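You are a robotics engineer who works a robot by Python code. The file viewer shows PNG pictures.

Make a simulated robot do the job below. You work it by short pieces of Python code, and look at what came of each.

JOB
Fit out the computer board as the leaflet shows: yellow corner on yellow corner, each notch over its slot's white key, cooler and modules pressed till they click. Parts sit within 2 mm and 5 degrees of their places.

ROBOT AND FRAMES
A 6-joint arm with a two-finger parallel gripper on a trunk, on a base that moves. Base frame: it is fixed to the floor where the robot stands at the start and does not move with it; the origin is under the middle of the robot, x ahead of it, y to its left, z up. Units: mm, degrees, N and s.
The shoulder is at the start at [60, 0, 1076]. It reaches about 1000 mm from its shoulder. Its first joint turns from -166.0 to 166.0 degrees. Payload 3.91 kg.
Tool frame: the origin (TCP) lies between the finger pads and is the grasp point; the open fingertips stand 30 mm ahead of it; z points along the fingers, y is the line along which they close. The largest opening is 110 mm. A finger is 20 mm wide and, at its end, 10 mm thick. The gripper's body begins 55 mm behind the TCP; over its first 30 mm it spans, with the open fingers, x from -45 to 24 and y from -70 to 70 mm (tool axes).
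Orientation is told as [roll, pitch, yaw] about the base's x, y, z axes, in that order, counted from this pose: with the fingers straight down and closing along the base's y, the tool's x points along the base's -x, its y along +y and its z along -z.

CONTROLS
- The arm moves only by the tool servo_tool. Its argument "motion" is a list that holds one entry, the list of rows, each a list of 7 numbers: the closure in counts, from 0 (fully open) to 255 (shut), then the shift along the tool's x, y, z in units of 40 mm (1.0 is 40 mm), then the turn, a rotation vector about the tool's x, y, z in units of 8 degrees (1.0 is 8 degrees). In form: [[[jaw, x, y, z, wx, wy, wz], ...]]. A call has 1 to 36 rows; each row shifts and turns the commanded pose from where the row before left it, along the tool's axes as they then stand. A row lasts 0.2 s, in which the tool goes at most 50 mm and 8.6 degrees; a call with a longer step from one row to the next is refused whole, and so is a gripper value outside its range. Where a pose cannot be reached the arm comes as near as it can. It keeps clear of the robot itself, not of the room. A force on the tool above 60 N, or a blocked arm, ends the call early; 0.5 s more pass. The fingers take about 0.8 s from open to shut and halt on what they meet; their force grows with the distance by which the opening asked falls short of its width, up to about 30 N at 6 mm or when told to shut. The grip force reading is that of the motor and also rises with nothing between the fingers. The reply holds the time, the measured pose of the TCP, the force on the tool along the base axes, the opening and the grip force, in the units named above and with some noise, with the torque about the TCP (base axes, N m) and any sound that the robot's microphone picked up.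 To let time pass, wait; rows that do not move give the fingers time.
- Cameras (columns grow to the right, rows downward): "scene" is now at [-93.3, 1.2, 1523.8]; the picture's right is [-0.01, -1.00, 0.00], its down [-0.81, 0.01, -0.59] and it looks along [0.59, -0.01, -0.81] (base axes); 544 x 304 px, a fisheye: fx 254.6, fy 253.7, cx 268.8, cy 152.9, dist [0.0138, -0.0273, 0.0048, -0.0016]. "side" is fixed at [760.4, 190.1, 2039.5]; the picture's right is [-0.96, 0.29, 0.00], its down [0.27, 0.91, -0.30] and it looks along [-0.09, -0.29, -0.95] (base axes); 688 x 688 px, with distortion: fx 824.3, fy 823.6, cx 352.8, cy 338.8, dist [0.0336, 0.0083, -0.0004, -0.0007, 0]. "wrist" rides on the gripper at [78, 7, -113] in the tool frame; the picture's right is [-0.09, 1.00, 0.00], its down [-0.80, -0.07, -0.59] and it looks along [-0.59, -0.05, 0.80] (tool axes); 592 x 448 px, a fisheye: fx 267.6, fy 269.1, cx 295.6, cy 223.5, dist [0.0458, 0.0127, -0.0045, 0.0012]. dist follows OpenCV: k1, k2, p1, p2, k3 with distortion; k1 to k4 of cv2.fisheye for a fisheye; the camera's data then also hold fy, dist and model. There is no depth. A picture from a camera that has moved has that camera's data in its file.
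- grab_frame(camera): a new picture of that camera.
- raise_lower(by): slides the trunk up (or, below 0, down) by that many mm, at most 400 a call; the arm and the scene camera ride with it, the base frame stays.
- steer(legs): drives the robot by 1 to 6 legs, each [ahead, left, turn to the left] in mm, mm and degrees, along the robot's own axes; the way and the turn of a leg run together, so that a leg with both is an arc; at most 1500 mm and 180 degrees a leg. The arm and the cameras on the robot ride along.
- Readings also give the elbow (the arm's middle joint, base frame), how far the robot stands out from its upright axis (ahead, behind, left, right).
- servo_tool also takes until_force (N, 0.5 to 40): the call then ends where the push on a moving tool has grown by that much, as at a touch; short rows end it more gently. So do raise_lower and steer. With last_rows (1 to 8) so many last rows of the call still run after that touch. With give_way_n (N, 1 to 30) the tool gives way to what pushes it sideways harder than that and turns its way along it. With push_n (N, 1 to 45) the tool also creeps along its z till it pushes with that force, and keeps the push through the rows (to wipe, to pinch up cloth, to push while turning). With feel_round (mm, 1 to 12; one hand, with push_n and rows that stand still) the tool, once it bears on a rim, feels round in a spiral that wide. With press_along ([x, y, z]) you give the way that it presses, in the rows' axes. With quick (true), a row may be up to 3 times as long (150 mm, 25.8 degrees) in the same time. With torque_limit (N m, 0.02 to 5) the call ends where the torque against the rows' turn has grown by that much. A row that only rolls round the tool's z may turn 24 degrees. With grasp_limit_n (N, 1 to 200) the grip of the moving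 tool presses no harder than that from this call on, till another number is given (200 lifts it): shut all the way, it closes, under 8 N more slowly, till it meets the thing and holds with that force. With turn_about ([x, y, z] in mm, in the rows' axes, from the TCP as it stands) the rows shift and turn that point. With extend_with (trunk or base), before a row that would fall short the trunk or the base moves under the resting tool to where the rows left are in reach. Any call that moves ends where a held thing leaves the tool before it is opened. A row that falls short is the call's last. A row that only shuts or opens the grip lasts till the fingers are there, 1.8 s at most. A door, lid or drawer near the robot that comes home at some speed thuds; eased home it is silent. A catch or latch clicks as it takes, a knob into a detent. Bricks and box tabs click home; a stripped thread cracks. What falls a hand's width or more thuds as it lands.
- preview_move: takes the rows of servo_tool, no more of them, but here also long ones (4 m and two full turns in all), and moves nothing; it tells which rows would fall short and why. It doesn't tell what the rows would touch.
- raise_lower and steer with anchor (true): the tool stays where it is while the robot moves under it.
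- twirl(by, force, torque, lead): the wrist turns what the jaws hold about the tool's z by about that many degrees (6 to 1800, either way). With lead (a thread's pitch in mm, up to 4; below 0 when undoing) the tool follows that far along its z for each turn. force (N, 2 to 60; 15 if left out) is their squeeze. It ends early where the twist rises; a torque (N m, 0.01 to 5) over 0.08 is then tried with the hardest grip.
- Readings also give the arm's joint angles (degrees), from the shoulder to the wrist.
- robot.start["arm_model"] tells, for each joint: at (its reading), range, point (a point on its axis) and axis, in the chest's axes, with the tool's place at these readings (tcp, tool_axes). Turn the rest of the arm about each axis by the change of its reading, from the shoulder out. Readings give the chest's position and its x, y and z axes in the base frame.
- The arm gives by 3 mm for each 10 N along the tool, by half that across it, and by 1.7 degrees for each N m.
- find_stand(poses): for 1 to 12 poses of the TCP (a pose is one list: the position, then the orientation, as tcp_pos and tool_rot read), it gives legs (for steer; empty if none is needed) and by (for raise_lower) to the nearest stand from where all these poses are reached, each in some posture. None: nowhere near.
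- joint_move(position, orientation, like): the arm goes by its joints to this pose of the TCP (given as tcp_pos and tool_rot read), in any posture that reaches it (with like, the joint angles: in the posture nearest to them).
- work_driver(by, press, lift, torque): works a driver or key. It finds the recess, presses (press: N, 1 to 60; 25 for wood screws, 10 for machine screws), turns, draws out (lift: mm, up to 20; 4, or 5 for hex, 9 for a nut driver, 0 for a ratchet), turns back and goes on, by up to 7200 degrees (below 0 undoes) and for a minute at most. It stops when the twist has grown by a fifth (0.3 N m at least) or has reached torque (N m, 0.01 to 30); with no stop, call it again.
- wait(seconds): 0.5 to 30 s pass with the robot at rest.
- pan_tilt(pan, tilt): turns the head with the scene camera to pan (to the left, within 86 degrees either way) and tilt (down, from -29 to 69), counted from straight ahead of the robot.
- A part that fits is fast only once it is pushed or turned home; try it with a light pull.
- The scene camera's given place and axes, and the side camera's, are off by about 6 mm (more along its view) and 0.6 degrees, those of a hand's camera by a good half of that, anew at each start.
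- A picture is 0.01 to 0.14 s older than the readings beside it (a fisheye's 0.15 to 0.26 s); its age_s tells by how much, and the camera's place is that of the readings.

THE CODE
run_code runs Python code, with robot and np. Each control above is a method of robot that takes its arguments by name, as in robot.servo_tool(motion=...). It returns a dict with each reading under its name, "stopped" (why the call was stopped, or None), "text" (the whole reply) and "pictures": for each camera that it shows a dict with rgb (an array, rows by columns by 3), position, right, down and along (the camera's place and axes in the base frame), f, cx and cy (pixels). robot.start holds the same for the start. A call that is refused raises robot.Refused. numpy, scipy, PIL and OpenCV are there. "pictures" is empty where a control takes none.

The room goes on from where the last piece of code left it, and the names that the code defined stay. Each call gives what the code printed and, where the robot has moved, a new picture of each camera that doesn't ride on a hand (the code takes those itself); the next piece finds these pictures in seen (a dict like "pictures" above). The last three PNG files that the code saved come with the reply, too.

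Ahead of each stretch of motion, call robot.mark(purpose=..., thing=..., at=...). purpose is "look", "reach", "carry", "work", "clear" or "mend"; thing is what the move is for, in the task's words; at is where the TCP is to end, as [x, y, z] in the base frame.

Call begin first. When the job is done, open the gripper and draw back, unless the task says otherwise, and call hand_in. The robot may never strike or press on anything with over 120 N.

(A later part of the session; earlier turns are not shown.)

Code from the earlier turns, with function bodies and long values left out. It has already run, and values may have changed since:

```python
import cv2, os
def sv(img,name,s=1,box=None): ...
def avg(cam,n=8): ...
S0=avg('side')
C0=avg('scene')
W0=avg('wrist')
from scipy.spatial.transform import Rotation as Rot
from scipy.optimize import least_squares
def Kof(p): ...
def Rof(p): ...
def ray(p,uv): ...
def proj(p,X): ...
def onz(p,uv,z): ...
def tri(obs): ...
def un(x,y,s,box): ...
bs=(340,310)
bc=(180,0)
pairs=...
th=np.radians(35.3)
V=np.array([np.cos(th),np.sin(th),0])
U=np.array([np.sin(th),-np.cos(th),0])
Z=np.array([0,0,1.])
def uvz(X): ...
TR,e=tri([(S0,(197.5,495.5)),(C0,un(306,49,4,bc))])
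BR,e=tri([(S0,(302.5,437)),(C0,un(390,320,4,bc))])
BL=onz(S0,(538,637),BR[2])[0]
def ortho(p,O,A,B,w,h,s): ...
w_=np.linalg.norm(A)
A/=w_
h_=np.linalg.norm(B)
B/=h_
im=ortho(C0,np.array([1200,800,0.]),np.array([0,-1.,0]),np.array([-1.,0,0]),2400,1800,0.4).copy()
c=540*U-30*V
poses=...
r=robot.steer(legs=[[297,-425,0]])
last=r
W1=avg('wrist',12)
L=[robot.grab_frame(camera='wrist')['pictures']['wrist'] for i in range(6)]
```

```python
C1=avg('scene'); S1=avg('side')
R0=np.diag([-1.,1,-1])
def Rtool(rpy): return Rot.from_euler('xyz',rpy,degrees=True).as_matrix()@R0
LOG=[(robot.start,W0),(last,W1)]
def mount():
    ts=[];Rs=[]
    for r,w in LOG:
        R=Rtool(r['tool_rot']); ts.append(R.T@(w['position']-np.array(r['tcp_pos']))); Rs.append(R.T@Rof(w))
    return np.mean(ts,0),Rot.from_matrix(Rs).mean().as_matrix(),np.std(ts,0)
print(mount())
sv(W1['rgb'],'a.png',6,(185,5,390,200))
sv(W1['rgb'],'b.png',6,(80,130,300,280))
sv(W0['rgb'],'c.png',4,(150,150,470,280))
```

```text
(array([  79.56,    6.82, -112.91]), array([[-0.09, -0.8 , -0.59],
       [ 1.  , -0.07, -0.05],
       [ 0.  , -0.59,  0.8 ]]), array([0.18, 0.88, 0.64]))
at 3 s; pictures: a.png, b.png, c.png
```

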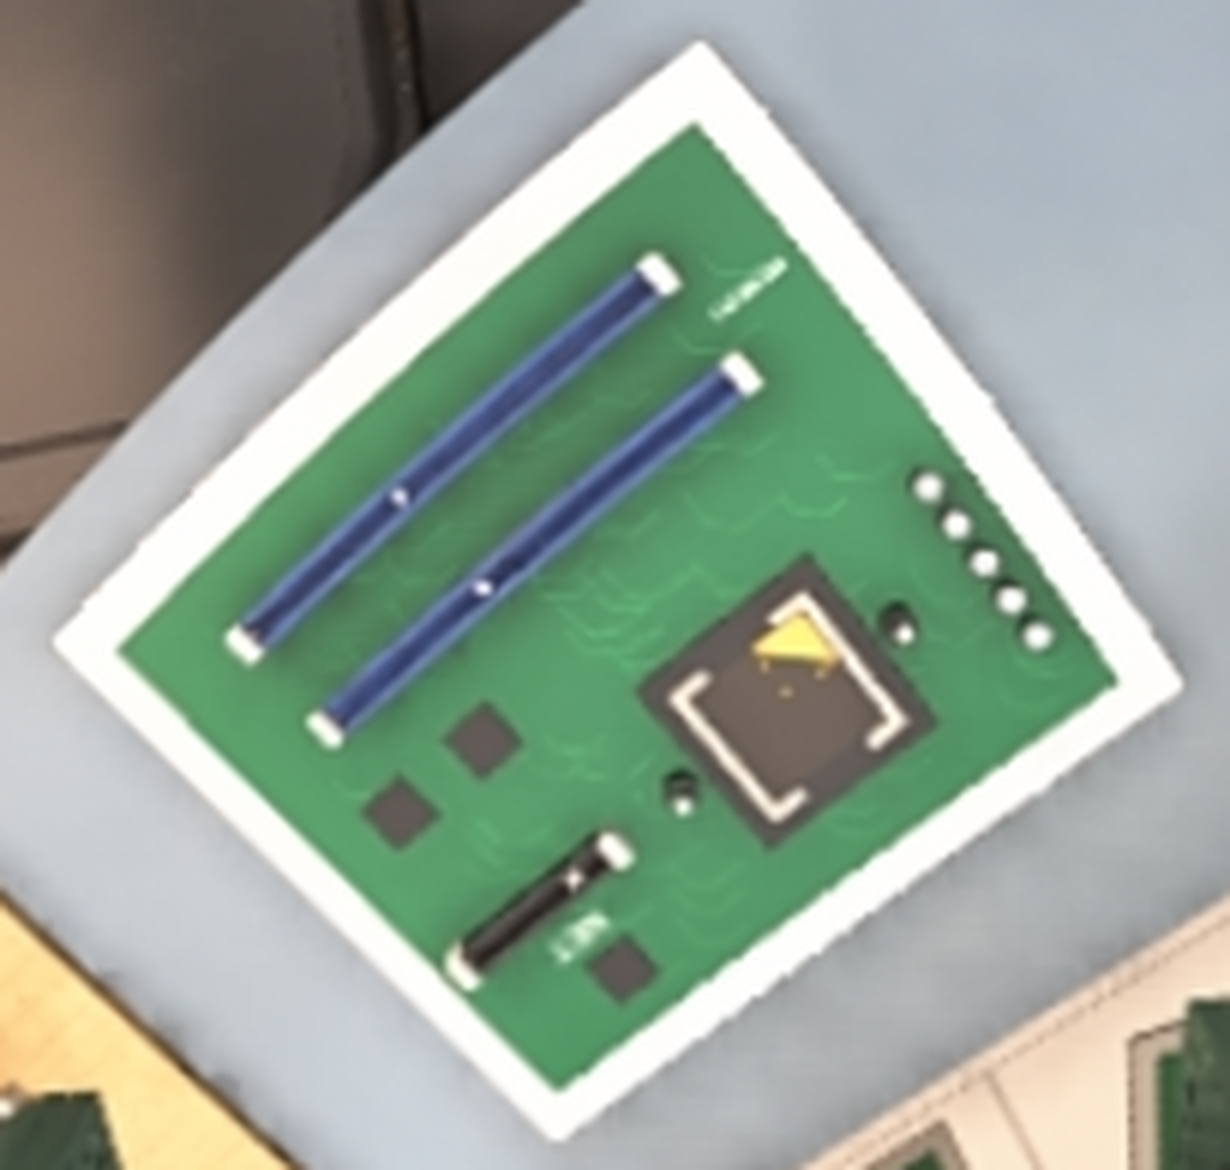

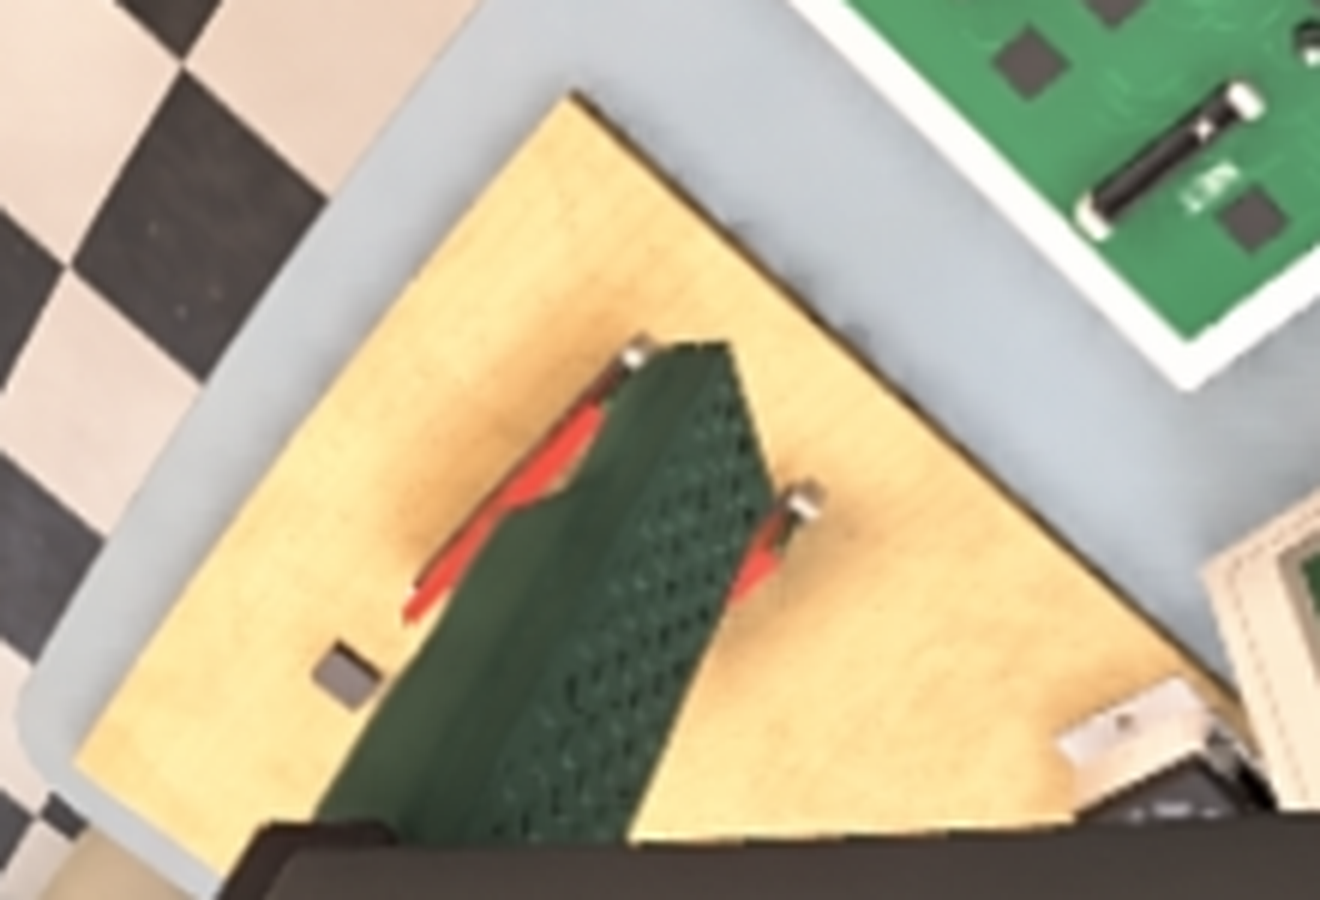

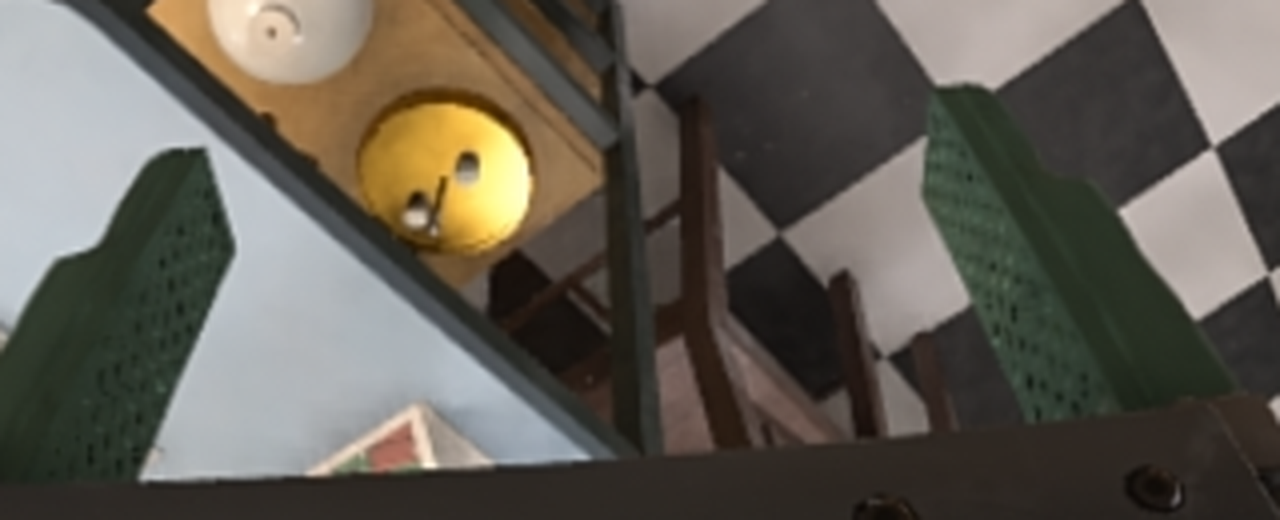

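```python
VIEWS={'S':('side',S0),'C0':('scene',C0),'W0':('wrist',W0),'W1':('wrist',W1)}
OBS={}
def add(view,s,box,d,sig=0.35):
    for k,xy in d.items(): OBS[(view,k)]=(np.array(un(xy[0],xy[1],s,box)),sig)
# names: L = -u end, R = +u end ; slot1 near, slot2 far
add('S',5,(340,310),{'gNR':(484,98),'gNL':(1041,504),'gFR':(110,562),'gFL':(678,1001),'k1':(675,323),'k2':(611,403),'kn':(358,530),
 's1R':(522,208),'s1L':(912,494),'s2R':(459,287),'s2L':(849,577),'nR':(246,443),'nL':(401,558),'pR':(468,605),'pL':(676,763),
 'c1':(802,757),'c2':(778,790),'c3':(753,825),'c4':(728,859),'c5':(702,892),'q1':(379,367),'q2':(465,431),'q3':(267,599),
 'bNR':(552,590),'bNL':(668,677),'bFR':(466,703),'bFL':(582,793)})
add('W1',6,(185,5),{'gNR':(115,651),'gNL':(695,120),'gFR':(558,1094),'gFL':(1120,683),'k1':(400,496),'k2':(483,587),'kn':(574,877),
 's1R':(244,644),'s1L':(658,274),'s2R':(325,728),'s2L':(741,375),'nR':(464,974),'nL':(615,852),'pR':(683,804),'pL':(905,633),
 'c1':(928,487),'c2':(956,525),'c3':(984,563),'c4':(1011,600),'c5':(1038,636),'q1':(400,813),'q2':(483,740),'q3':(622,969),
 'bNR':(677,699),'bNL':(803,599),'bFR':(776,815),'bFL':(902,720)})
add('W0',6,(40,170),{'gNL':(483,289),'k1':(411,484),'k2':(471,529),'s1L':(481,387),'s2L':(544,437),'s1R':(366,549),'s2R':(423,594),'m1':(276,601),'m2':(126,866),'chip':(262,854)},0.5)
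add('W1',6,(80,130),{'m1':(567,97),'m2':(73,764),'chip':(345,680),'hAL':(634,357),'hBL':(803,503)},0.5)
add('S',6,(200,210),{'chip':(198,143),'hAL':(838,610),'hBL':(659,821)})
add('S',1,(0,0),{'m1':(391,298),'m2':(179,143)},0.8)
add('S',10,(50,240),{'cpu':(308,778)})
add('S',10,(190,395),{'fan':(447,433),'holeN':(664,303)})
add('W1',6,(80,130),{'holeN':(1125,720)})
add('C0',8,(235,35),{'gNR':(583,664),'gNL':(221,867),'gFR':(340,452),'k1':(400,703),'k2':(358,660),'q1':(415,573),'q2':(364,602),'q3':(291,499),'m1':(712,592),'chip':(944,335),'cpu':(739,101),'fan':(367,204)},0.5)
FING={(10,-55,30):un(205,148,4,(150,150)),(-10,-55,30):un(235,250,4,(150,150)),(10,55,30):un(932,87,4,(150,150)),(-10,55,30):un(922,195,4,(150,150))}
def corr(p,c):
    q=dict(p);R=Rof(p); q['position']=p['position']+R@c[:3]
    R=R@Rot.from_rotvec(np.radians(c[3:6])).as_matrix(); q['right'],q['down'],q['along']=R.T
    return q
def toolcam(c=None):
    t,R,_=mount(); q=dict(W0); q['position']=t; q['right'],q['down'],q['along']=R.T
    return q if c is None else corr(q,c)
for k,v in FING.items(): print(k,proj(toolcam(),k)[0],v)
PRI={'wrist':[2.5]*3+[.3]*3,'side':[5,5,9,.5,.5,.5],'scene':[5,5,9,.5,.5,.5]}
SAMEZ=[['gNR','gNL','gFR','gFL'],['k1','k2'],['s1R','s1L','s2R','s2L'],['nR','nL'],['pR','pL'],['c1','c2','c3','c4','c5'],['q1','q2','q3'],['bNR','bNL','bFR','bFL'],['m1','m2']]
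EXTRA=[]
def BA(fsig=1.5,verbose=True):
    global CAL,PT,CV
    names=sorted({k for v,k in OBS if sum(1 for v2,k2 in OBS if k2==k)>=2})
    vs=list(VIEWS); cams=list(PRI)
    X0=np.array([tri([(VIEWS[v][1],OBS[(v,k)][0]) for v in vs if (v,k) in OBS])[0] for k in names])
    idx={v:[i for i,k in enumerate(names) if (v,k) in OBS] for v in vs}
    uv={v:np.array([OBS[(v,names[i])][0] for i in idx[v]]) for v in vs}
    sg={v:np.array([OBS[(v,names[i])][1] for i in idx[v]]) for v in vs}
    tc=toolcam()
    def unpack(x):
        cal={c:x[6*i:6*i+6] for i,c in enumerate(cams)}; pv={v:x[18+6*i:24+6*i] for i,v in enumerate(vs)}
        return cal,pv,x[18+6*len(vs):].reshape(-1,3)
    def f(x):
        cal,pv,X=unpack(x); r=[]
        for v in vs:
            if idx[v]:
                c,p=VIEWS[v]; r.append(((proj(corr(p,cal[c]+pv[v]),X[idx[v]])-uv[v])/sg[v][:,None]).ravel())
            r.append(pv[v]/np.array(VSIG))
        for c in cams: r.append(cal[c]/PRI[c])
        r.append(((proj(corr(tc,cal['wrist']),list(FING))-np.array(list(FING.values())))/fsig).ravel())
        for g in SAMEZ:
            z=np.array([X[names.index(k),2] for k in g if k in names])
            if len(z)>1: r.append((z-z.mean())/0.3)
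        P_=dict(zip(names,X))
        for e in EXTRA: r.append(np.atleast_1d(e(P_,cal,tc)))
        return np.concatenate(r)
    s=least_squares(f,np.r_[np.zeros(18+6*len(vs)),X0.ravel()],loss='soft_l1',f_scale=2,x_scale='jac')
    CAL,pv,X=unpack(s.x); PT=dict(zip(names,X)); CV={v:corr(VIEWS[v][1],CAL[VIEWS[v][0]]+pv[v]) for v in vs}
    sd=np.sqrt(np.diag(np.linalg.inv(s.jac.T@s.jac))); sc,_,sX=unpack(sd)
    print('cost',s.cost,len(s.fun)-len(s.x))
    for c in cams: print(c,CAL[c],sc[c])
    for v in vs:
        if idx[v]:
            e=proj(CV[v],X[idx[v]])-uv[v]; print(v,'rms %.2f'%np.sqrt((e**2).mean()),pv[v],[(names[i],x.round(1)) for i,x in zip(idx[v],e) if np.abs(x).max()>1])
    if verbose:
        for k,x,s_ in zip(names,X,sX):
            if verbose is True or k in verbose: print(k,x,uvz(x),s_)
VSIG=[.15]*3+[.03]*3
BA()
```

```text
(10, -55, 30) [206.42 183.44] (200.875, 186.625)
(-10, -55, 30) [214.32 210.28] (208.375, 212.125)
(10, 55, 30) [386.03 169.07] (382.625, 171.375)
(-10, 55, 30) [383.32 197.59] (380.125, 198.375)
cost 16.402599075207963 111
wrist [ 2.01 -1.33  1.57  0.01  0.26  0.2 ] [0.72 0.77 1.27 0.21 0.16 0.13]
side [ 3.03  0.77  8.15  0.4  -0.07 -0.09] [4.43 4.18 3.28 0.21 0.21 0.11]
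scene [-1.4   2.28 -1.4  -0.37  0.3   0.67] [3.78 3.97 5.64 0.27 0.26 0.27]
S rms 0.11 [ 0.  0.  0.  0. -0. -0.] []
C0 rms 0.19 [-0.  0. -0. -0.  0.  0.] []
W0 rms 0.31 [-0.   -0.   -0.01 -0.   -0.01 -0.  ] []
W1 rms 0.14 [0.   0.01 0.01 0.   0.01 0.01] []
bFL [567.94  57.86 880.5 ] [280.96 496.95 880.5 ] [1.43 1.18 2.07]
bFR [591.47  24.27 880.54] [321.98 496.75 880.54] [1.45 1.12 2.06]
bNL [534.4   33.73 880.52] [281.28 455.63 880.52] [1.38 1.12 2.07]
bNR [557.98   0.55 880.54] [321.98 455.71 880.54] [1.4  1.08 2.07]
c1 [506.78  65.82 883.52] [239.14 451.64 883.52] [1.36 1.16 1.98]
c2 [516.41  72.59 883.53] [239.17 463.4  883.53] [1.36 1.18 1.98]
c3 [526.29  79.66 883.52] [239.11 475.56 883.52] [1.37 1.2  1.98]
c4 [536.03  86.53 883.51] [239.12 487.48 883.51] [1.38 1.22 1.97]
c5 [545.78  93.27 883.52] [239.26 499.33 883.52] [1.4  1.23 1.97]
chip [ 779.71 -381.89  876.75] [762.23 415.67 876.75] [1.98 1.96 3.23]
cpu [1028.25 -314.06  875.47] [850.5  657.71 875.47] [2.99 2.59 5.21]
fan [852.18 -67.02 904.37] [547.14 656.77 904.37] [2.01 1.4  4.  ]
gFL [560.71 118.39 874.11] [227.39 526.03 874.11] [1.44 1.32 2.  ]
gFR [674.9  -43.99 874.06] [425.9  525.39 874.06] [1.6  1.09 2.01]
gNL [415.07  15.81 874.12] [226.95 347.89 874.12] [1.41 1.1  1.98]
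gNR [ 528.88 -146.37  874.12] [425.08 347.06 874.12] [1.41 1.13 2.01]
hAL [ 658.86 -212.93  879.43] [554.51 414.67 879.43] [1.6  1.42 3.01]
hBL [ 716.15 -172.45  880.1 ] [554.58 484.83 880.1 ] [1.7  1.33 2.92]
holeN [820.67 -83.54 872.91] [542.41 621.5  872.91] [1.91 1.25 2.73]
k1 [498.88 -63.3  881.51] [339.94 370.58 881.51] [1.36 1.02 2.09]
k2 [524.27 -45.86 881.51] [340.38 401.37 881.51] [1.37 1.02 2.08]
kn [605.14 -31.37 880.34] [375.28 475.75 880.34] [1.46 1.08 2.48]
m1 [ 577.43 -214.59  869.72] [508.81 347.26 869.72] [1.61 1.47 3.06]
m2 [ 823.47 -563.17  869.75] [935.47 346.63 869.75] [2.39 2.75 3.09]
nL [596.8  -19.22 885.8 ] [360.55 475.97 885.8 ] [1.44 1.06 2.23]
nR [628.64 -63.85 885.76] [415.38 476.16 885.76] [1.49 1.06 2.23]
pL [542.19  58.23 890.36] [265.79 476.15 890.36] [1.37 1.14 2.14]
pR [583.52  -0.24 890.38] [337.39 476.09 890.38] [1.42 1.07 2.14]
q1 [583.9  -76.45 875.77] [399.8  432.37 875.77] [1.44 1.06 2.19]
q2 [566.01 -51.35 875.76] [368.98 432.27 875.76] [1.41 1.06 2.19]
q3 [635.5  -20.81 875.79] [384.22 506.63 875.79] [1.52 1.08 2.18]
s1L [451.67   4.19 884.94] [257.58 371.05 884.94] [1.35 1.05 1.95]
s1R [ 530.67 -108.02  884.95] [394.81 370.68 884.95] [1.38 1.02 1.97]
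s2L [477.04  21.72 884.95] [257.94 401.88 884.95] [1.35 1.07 1.95]
s2R [555.7  -90.65 884.97] [395.1  401.15 884.97] [1.39 1.01 1.97]
at 3 s; pictures: none, as the robot has not moved
```

```python
cc=onz(CV['S'],[un(x,y,10,(50,240)) for x,y in [(182,670),(434,648),(432,886),(181,905)]],875)
print(cc,cc.mean(0)); 
for i in range(4):
    d=cc[(i+1)%4]-cc[i]; print(np.linalg.norm(d),np.degrees(np.arctan2(d[1],d[0])))
from scipy.interpolate import CubicSpline, PchipInterpolator
def jaw(g): return float(np.clip(255*(1-g/110),0,255))
JAW=0.
def pose_from(w):
    t,Rm,_=mount(); R=Rof(w)@Rm.T; return w['position']-R@t,R
def now():
    return pose_from(robot.grab_frame(camera='wrist')['pictures']['wrist'])
def rpy(R): return Rot.from_matrix(R@R0).as_euler('xyz',degrees=True)
def to_rows(p0,Rs0,poses,jaws):
    rows=[];p,R=p0,Rs0
    for (q,Q),j in zip(poses,jaws):
        rows.append([float(j)]+list(map(float,R.T@(q-p)/40))+list(map(float,Rot.from_matrix(R.T@Q).as_rotvec(degrees=True)/8))); p,R=q,Q
    return rows
def path(pts,rad):
    # polyline with rounded corners
    pts=[np.array(p,float) for p in pts]; out=[pts[0]]
    for i in range(1,len(pts)-1):
        a,b,c=pts[i-1:i+2]; la,lc=np.linalg.norm(a-b),np.linalg.norm(c-b)
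        r_=rad[i-1] if hasattr(rad,'__len__') else rad
        A=b+(a-b)/la*min(r_,la*(0.99 if i==1 else .5)); C=b+(c-b)/lc*min(r_,lc*(0.99 if i==len(pts)-2 else .5))
        for t in np.linspace(0,1,20): out.append((1-t)**2*A+2*t*(1-t)*b+t*t*C)
    out.append(pts[-1]); out=np.array(out); s=np.r_[0,np.cumsum(np.linalg.norm(np.diff(out,axis=0),axis=1))]
    return out,s
def prof(n,ramp=3):
    w=np.minimum(np.minimum(np.arange(n)+.6,np.arange(n)[::-1]+.6),ramp); return np.cumsum(w)/w.sum()
def plan(target,yaw,via=(),gap=None,step=42,rad=50,turn=(0,0),start=None,tilt=(0,0),jspan=(0,1),rstep=8.2,nmin=2):
    p0,Rs=start if start else now()
    a0=rpy(Rs); a1=np.array([tilt[0],tilt[1],yaw],float)
    if a0[2]<-110: a0[2]+=360
    out,s=path([p0]+list(via)+[target],rad); L=max(s[-1],1e-6)
    j1=JAW if gap is None else jaw(gap)
    for n in range(nmin,80):
        f=prof(n); d=f*L
        g=np.clip((d-turn[0])/max(L-turn[0]-turn[1],1e-6),0,1)
        if np.diff(np.r_[0,d]).max()<=step and (np.diff(np.r_[0,g])*np.linalg.norm(a1-a0)).max()<=rstep: break
    poses=[(np.array([np.interp(x,s,out[:,k]) for k in range(3)]),Rtool(a0+(a1-a0)*y)) for x,y in zip(d,g)]
    return to_rows(p0,Rs,poses,JAW+(j1-JAW)*np.clip((f-jspan[0])/(jspan[1]-jspan[0]),0,1))
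def run(rows,log=True,**kw):
    global last,JAW
    last=robot.servo_tool(motion=[rows],**kw); JAW=rows[-1][0]
    skip=('elbow','trunk','robot x','stands','chest','head')
    print(' | '.join(l for l in last['text'].split('\n') if not l.startswith(skip)))
    w=robot.grab_frame(camera='wrist')['pictures']['wrist']
    if log: LOG.append((last,w))
    p,R=pose_from(w); print('  pose',p,uvz(p),rpy(R))
    return last
def hold(n=1,j=None): return [[float(JAW if j is None else j),0,0,0,0,0,0] for i in range(n)]
c=cc.mean(0); tgt=[c[0],c[1],950]
rows=plan(tgt,-15,via=[[c[0]-15,c[1]+8,1030]],gap=56,rad=90,step=46)
print(len(rows),robot.preview_move(motion=[rows])['text'])
```

```text
[[1042.92 -336.39  875.  ]
 [1006.63 -329.25  875.  ]
 [1014.18 -292.49  875.  ]
 [1049.89 -300.03  875.  ]] [1028.41 -314.54  875.  ]
36.979353276724474 168.87112935268092
37.53073579757563 78.39894639759889
36.498532143448514 -11.934592285029728
37.01663211754095 -100.85778561133233
18 every row is in reach
at 3 s; pictures: scene, side
```

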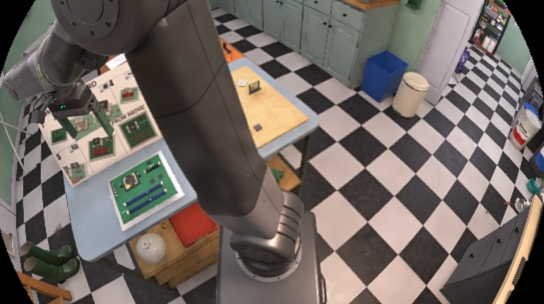

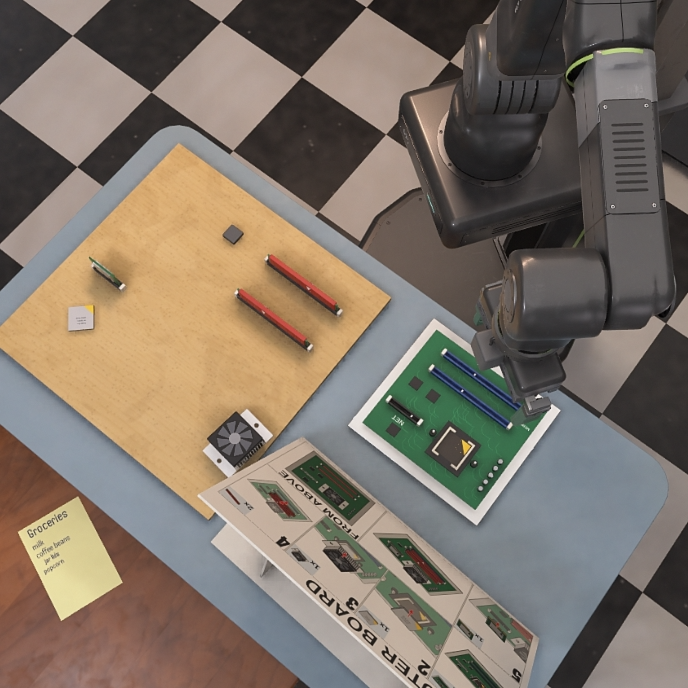

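```python
robot.mark(purpose='reach',thing='processor',at=[1028,-314,901])
rows=plan(tgt,-11.4,via=[[c[0]-15,c[1]+8,1030]],gap=56,rad=90,step=46)
run(rows+hold(1,rows[-1][0]))
W2=avg('wrist',12); S2=avg('side'); print(mount())
sv(W2['rgb'],'a.png',2)
print(proj(corr(W2,CAL['wrist']),cc))
```

```text
time: 7.9 | tcp_pos: [1028.5, -316.1, 949.9] | tool_rot: [0.1, 0.1, -11.5] | force: [-0.7, 0.2, -0.2] | ft_torque: [-0.01, -0.04, -0.01] | finger_gap: 55.7 | finger_force: 0.0 | joint angles: [-13.5, 61.4, 0.0, 48.4, 0.2, 70.0, 25.4] | joints allow a turn about the tool's z of: [140.0, -190.0]
  pose [1029.15 -316.22  950.88] [852.78 657.2  950.88] [  0.12  -0.01 -11.52]
(array([  79.34,    6.83, -113.33]), array([[-0.09, -0.8 , -0.59],
       [ 1.  , -0.07, -0.05],
       [ 0.  , -0.59,  0.8 ]]), array([0.34, 0.72, 0.78]))
[[272.48 183.03]
 [265.48 138.24]
 [317.35 133.62]
 [319.39 178.65]]
at 8 s; pictures: scene, side, a.png
```

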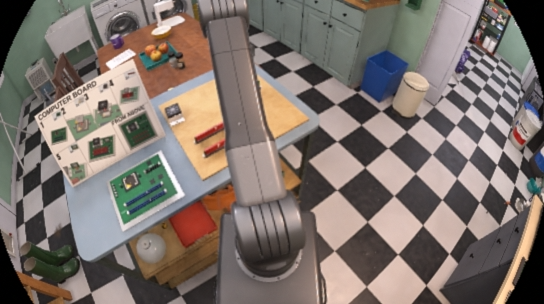

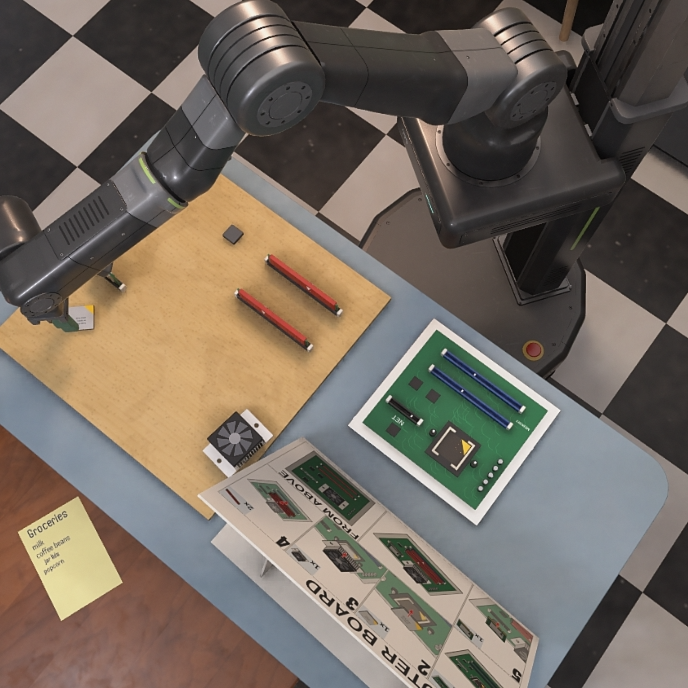

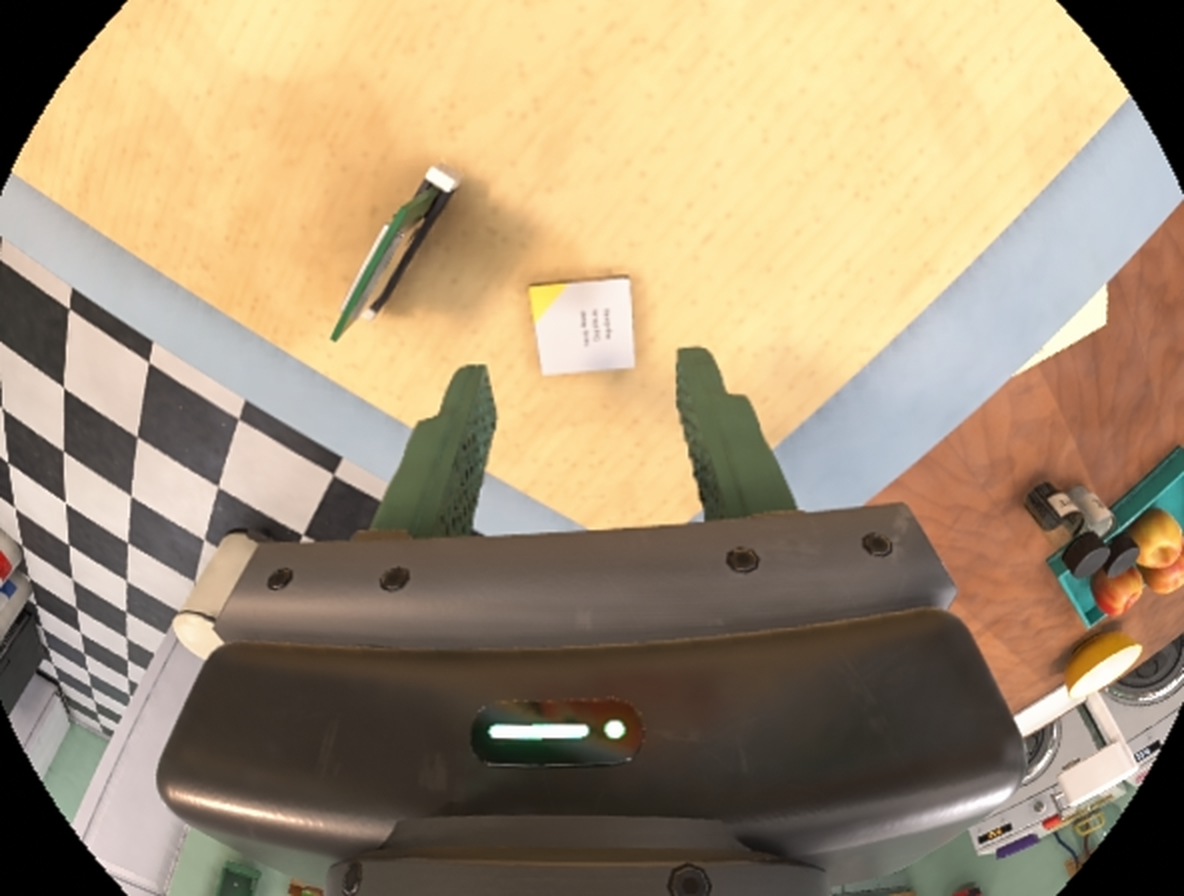

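```python
sv(W2['rgb'],'a.png',8,(215,125,375,235))
sv(W2['rgb'],'b.png',10,(150,70,250,180))
sv(S0['rgb'],'c.png',25,(60,298,102,340))
print([ (Rtool(r['tool_rot']).T@(w['position']-np.array(r['tcp_pos']))) for r,w in LOG])
print(last.keys())
```

```text
[array([  79.39,    5.94, -112.27]), array([  79.74,    7.7 , -113.55]), array([  78.9 ,    6.84, -114.15])]
dict_keys(['stopped', 'text', 'time', 'tcp_pos', 'tool_rot', 'force', 'ft_torque', 'finger_gap', 'finger_force', 'joint angles', 'elbow', "joints allow a turn about the tool's z of", 'trunk travel left (down, up)', 'robot x, y, heading', 'stands out', 'chest position', 'chest axes', 'head pan, tilt', 'pictures'])
at 8 s; pictures: a.png, b.png, c.png
```

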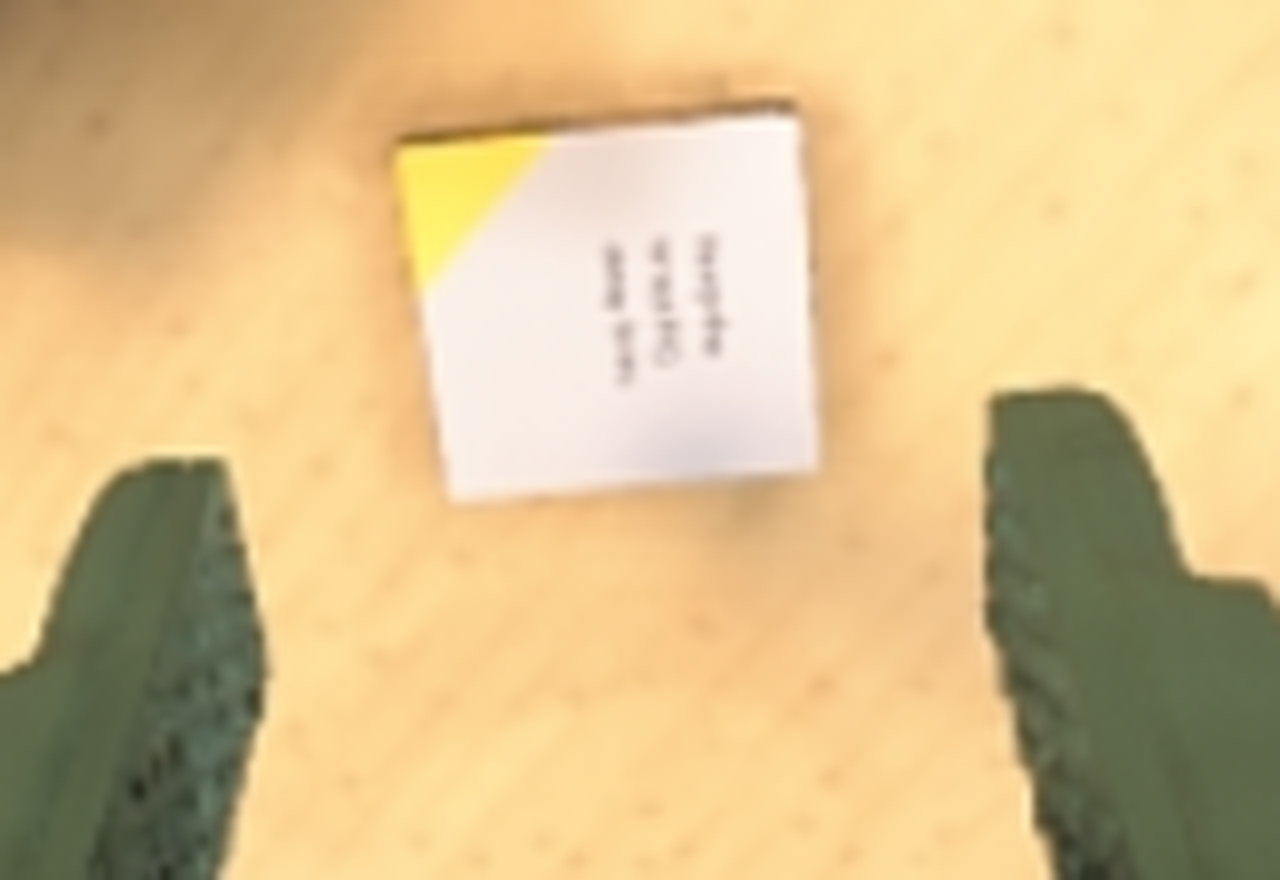

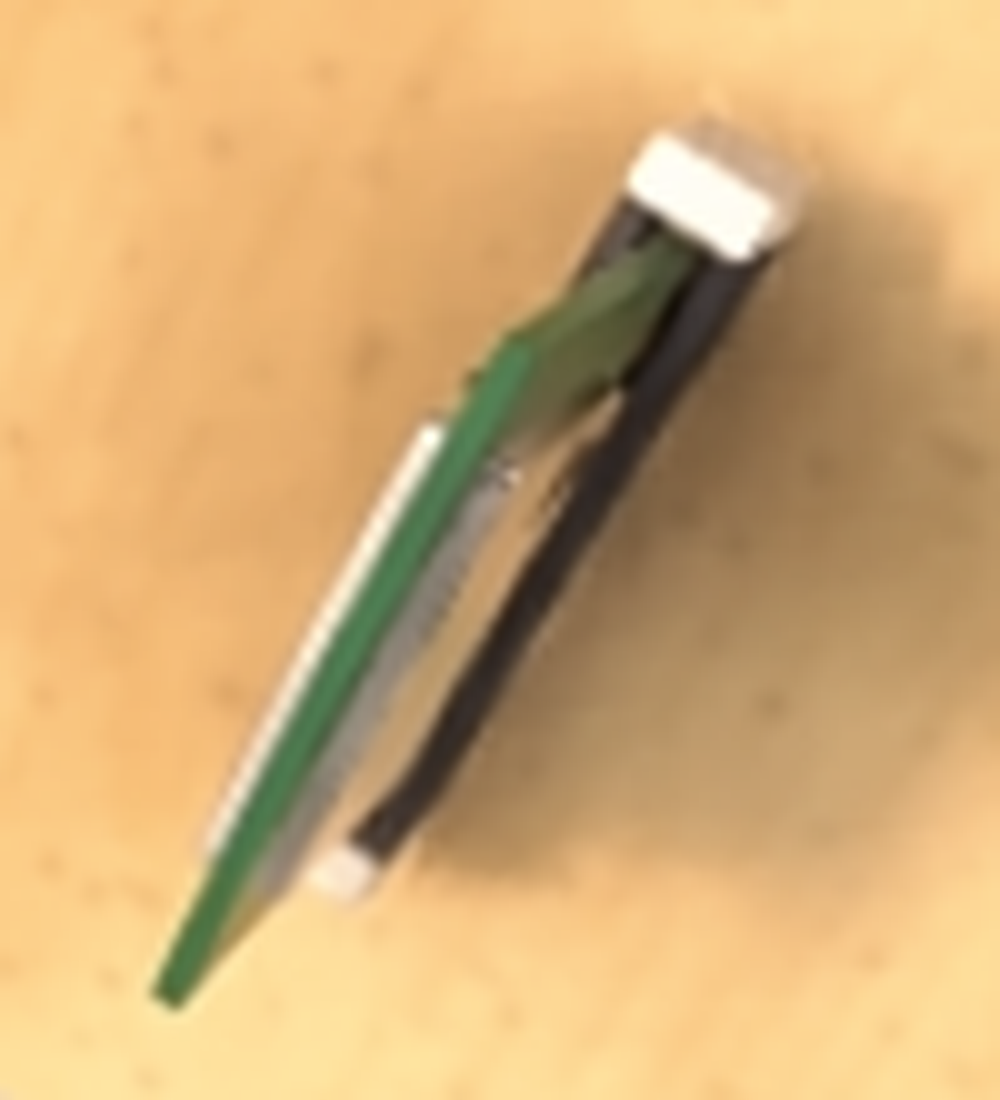

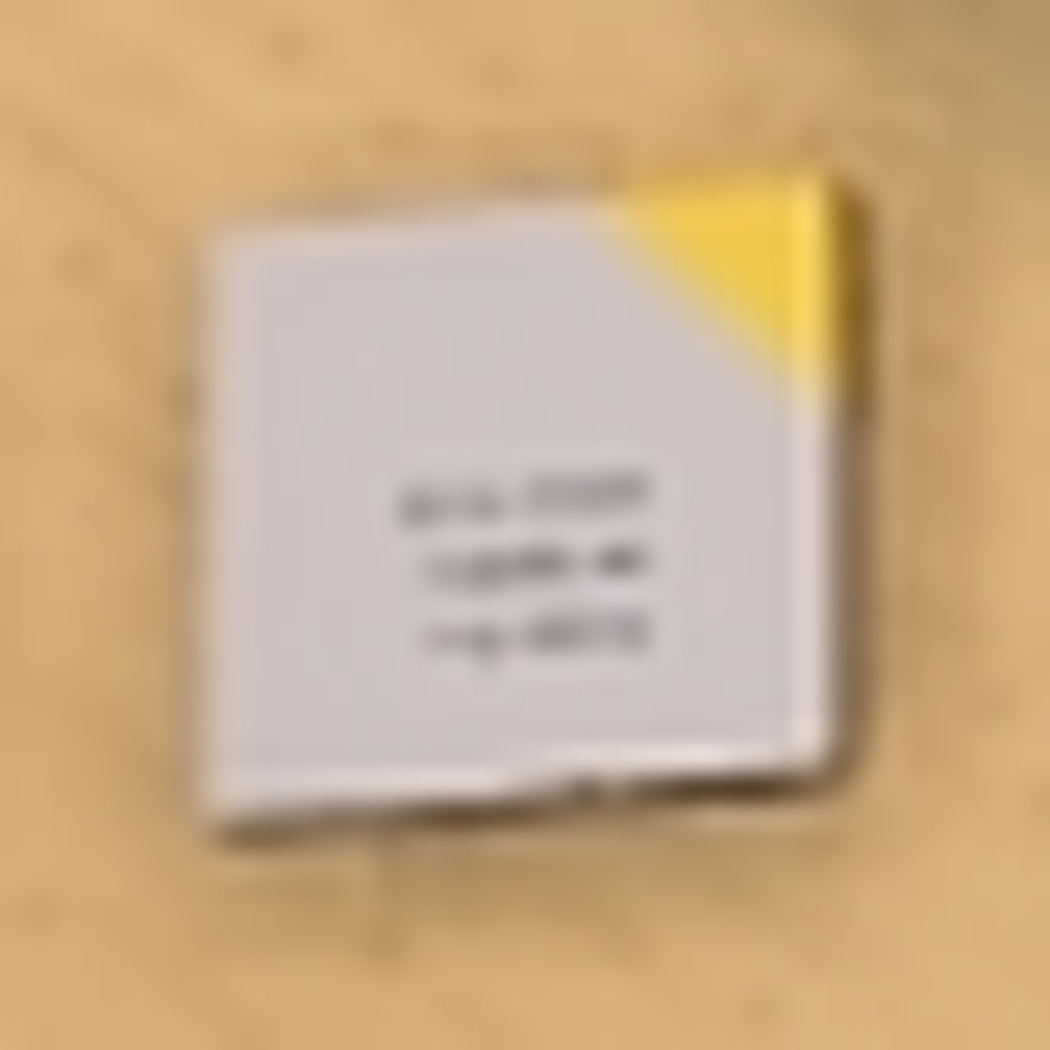

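```python
VIEWS['W2']=('wrist',W2)
add('W2',8,(215,125),{'u1':(394,148),'u2':(801,113),'u3':(820,469),'u4':(450,502)},0.25)
add('S',25,(60,298),{'u1':(833,170),'u2':(833,763),'u3':(197,820),'u4':(203,224)},0.25)
add('W2',10,(150,70),{'hNL':(702,196),'cardR':(166,1002),'cardL':(522,340)})
add('S',10,(50,240),{'hNL':(724,466),'cardR':(392,170),'cardL':(640,362)})
g=55.7/2
FING.update({(10,-g,30):un(226,456,8,(215,125)),(-10,-g,30):un(268,670,8,(215,125)),(10,g,30):un(990,393,8,(215,125)),(-10,g,30):un(983,615,8,(215,125))})
SAMEZ+= [['u1','u2','u3','u4','cpu'],['hAL','hBL','hNL'],['cardR','cardL']]
BA(verbose=['u1','u2','u3','u4','cpu','hNL','hAL','cardR','cardL','m1','gNL','pL','pR'])
for k,v in FING.items(): print(k,proj(toolcam(CAL['wrist']),k)[0]-v)
cc=np.array([PT[k] for k in ['u1','u2','u3','u4']]); print(cc.mean(0))
for i in range(4):
    d=cc[(i+1)%4]-cc[i]; print(np.linalg.norm(d),np.degrees(np.arctan2(d[1],d[0])))
for t in [3,4,5,6]: print(t,(proj(CV['W2'],cc[:2]-[0,0,t])-[215,125]+.5)*8)
```

```text
cost 20.850221198344375 136
wrist [ 1.83 -2.12  2.   -0.05  0.33  0.27] [0.46 0.61 1.14 0.18 0.1  0.11]
side [ 4.9   0.07  3.08  0.35 -0.22 -0.04] [4.18 3.98 1.68 0.2  0.19 0.09]
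scene [-2.04  2.7  -3.45 -0.43  0.32  0.77] [3.82 3.81 5.61 0.25 0.26 0.26]
S rms 0.11 [ 0.  0.  0.  0. -0. -0.] []
C0 rms 0.21 [-0.  0. -0. -0.  0.  0.] []
W0 rms 0.32 [ 0.02 -0.03  0.01  0.01  0.01  0.  ] []
W1 rms 0.14 [-0.04  0.05 -0.   -0.01 -0.01 -0.  ] []
W2 rms 0.04 [ 0.01 -0.02 -0.01  0.    0.    0.  ] []
cardL [ 963.85 -347.51  915.42] [840.59 585.82 915.42] [0.72 1.23 3.08]
cardR [ 992.4  -387.82  915.42] [889.98 585.83 915.42] [1.02 1.9  3.08]
cpu [1032.7  -317.1   870.99] [855.55 659.59 870.99] [0.95 0.78 1.51]
gNL [415.22  16.19 871.71] [226.73 348.23 871.71] [1.18 0.9  1.61]
hAL [ 660.2  -214.12  876.55] [556.25 415.08 876.55] [0.93 1.   1.95]
hNL [ 962.28 -346.31  876.55] [838.7  585.23 876.55] [0.69 0.71 1.96]
m1 [ 578.38 -215.66  866.58] [510.23 347.42 866.58] [1.11 1.25 2.34]
pL [542.86  58.8  887.89] [265.71 477.02 887.89] [1.07 0.83 1.8 ]
pR [584.39  -0.01 887.91] [337.7  476.94 887.91] [1.04 0.78 1.8 ]
u1 [1010.66 -332.18  870.99] [855.12 632.88 870.99] [0.76 0.53 1.51]
u2 [1018.33 -295.21  871.01] [829.38 660.51 871.01] [0.78 0.47 1.49]
u3 [1054.92 -302.74  870.94] [856.67 686.02 870.94] [0.87 0.48 1.48]
u4 [1047.59 -339.57  871.  ] [882.5  658.76 871.  ] [0.86 0.54 1.5 ]
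(10, -55, 30) [-0.09 -0.83]
(-10, -55, 30) [0.78 0.58]
(10, 55, 30) [-0.26 -1.09]
(-10, 55, 30) [-0.32  0.68]
(10, -27.85, 30) [ 0.39 -0.51]
(-10, -27.85, 30) [1.24 0.8 ]
(10, 27.85, 30) [-0.9  -0.73]
(-10, 27.85, 30) [0.18 0.6 ]
[1032.87 -317.42  870.98]
37.75770248203839 78.28295473952157
37.35644845394281 -11.632366750894153
37.55335824741921 -101.24440832892971
37.66703709444571 168.67976513367893
3 [[397.54 138.6 ]
 [798.97 103.  ]]
4 [[398.55 135.11]
 [798.21  99.65]]
5 [[399.54 131.65]
 [797.46  96.33]]
6 [[400.52 128.23]
 [796.71  93.04]]
at 8 s; pictures: none, as the robot has not moved
```

```python
robot.mark(purpose='reach',thing='processor',at=[1032.9,-317.4,897.5])
run(plan([1032.9,-317.4,902],-11.5,step=18)+hold(1))
W3=avg('wrist',12)
sv(W3['rgb'],'a.png',8,(215,135,375,245))
sv(W3['rgb'],'b.png',8,(100,70,230,215))
print((proj(corr(W3,CAL['wrist']),cc)-[215,135]+.5)*8)
```

```text
time: 9.1 | tcp_pos: [1033.7, -318.5, 902.3] | tool_rot: [0.1, 0.1, -11.6] | force: [0.2, 0.7, -0.9] | ft_torque: [-0.02, -0.01, 0.01] | finger_gap: 55.7 | finger_force: 0.1 | joint angles: [-13.2, 65.5, 0.0, 48.4, 0.2, 65.9, 25.2] | joints allow a turn about the tool's z of: [140.0, -190.0]
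  pose [1033.86 -318.07  901.93] [857.02 659.97 901.93] [  0.17   0.05 -11.47]
[[329.75 232.31]
 [857.19 187.24]
 [873.22 623.02]
 [408.8  661.94]]
at 9 s; pictures: scene, side, a.png, b.png
```

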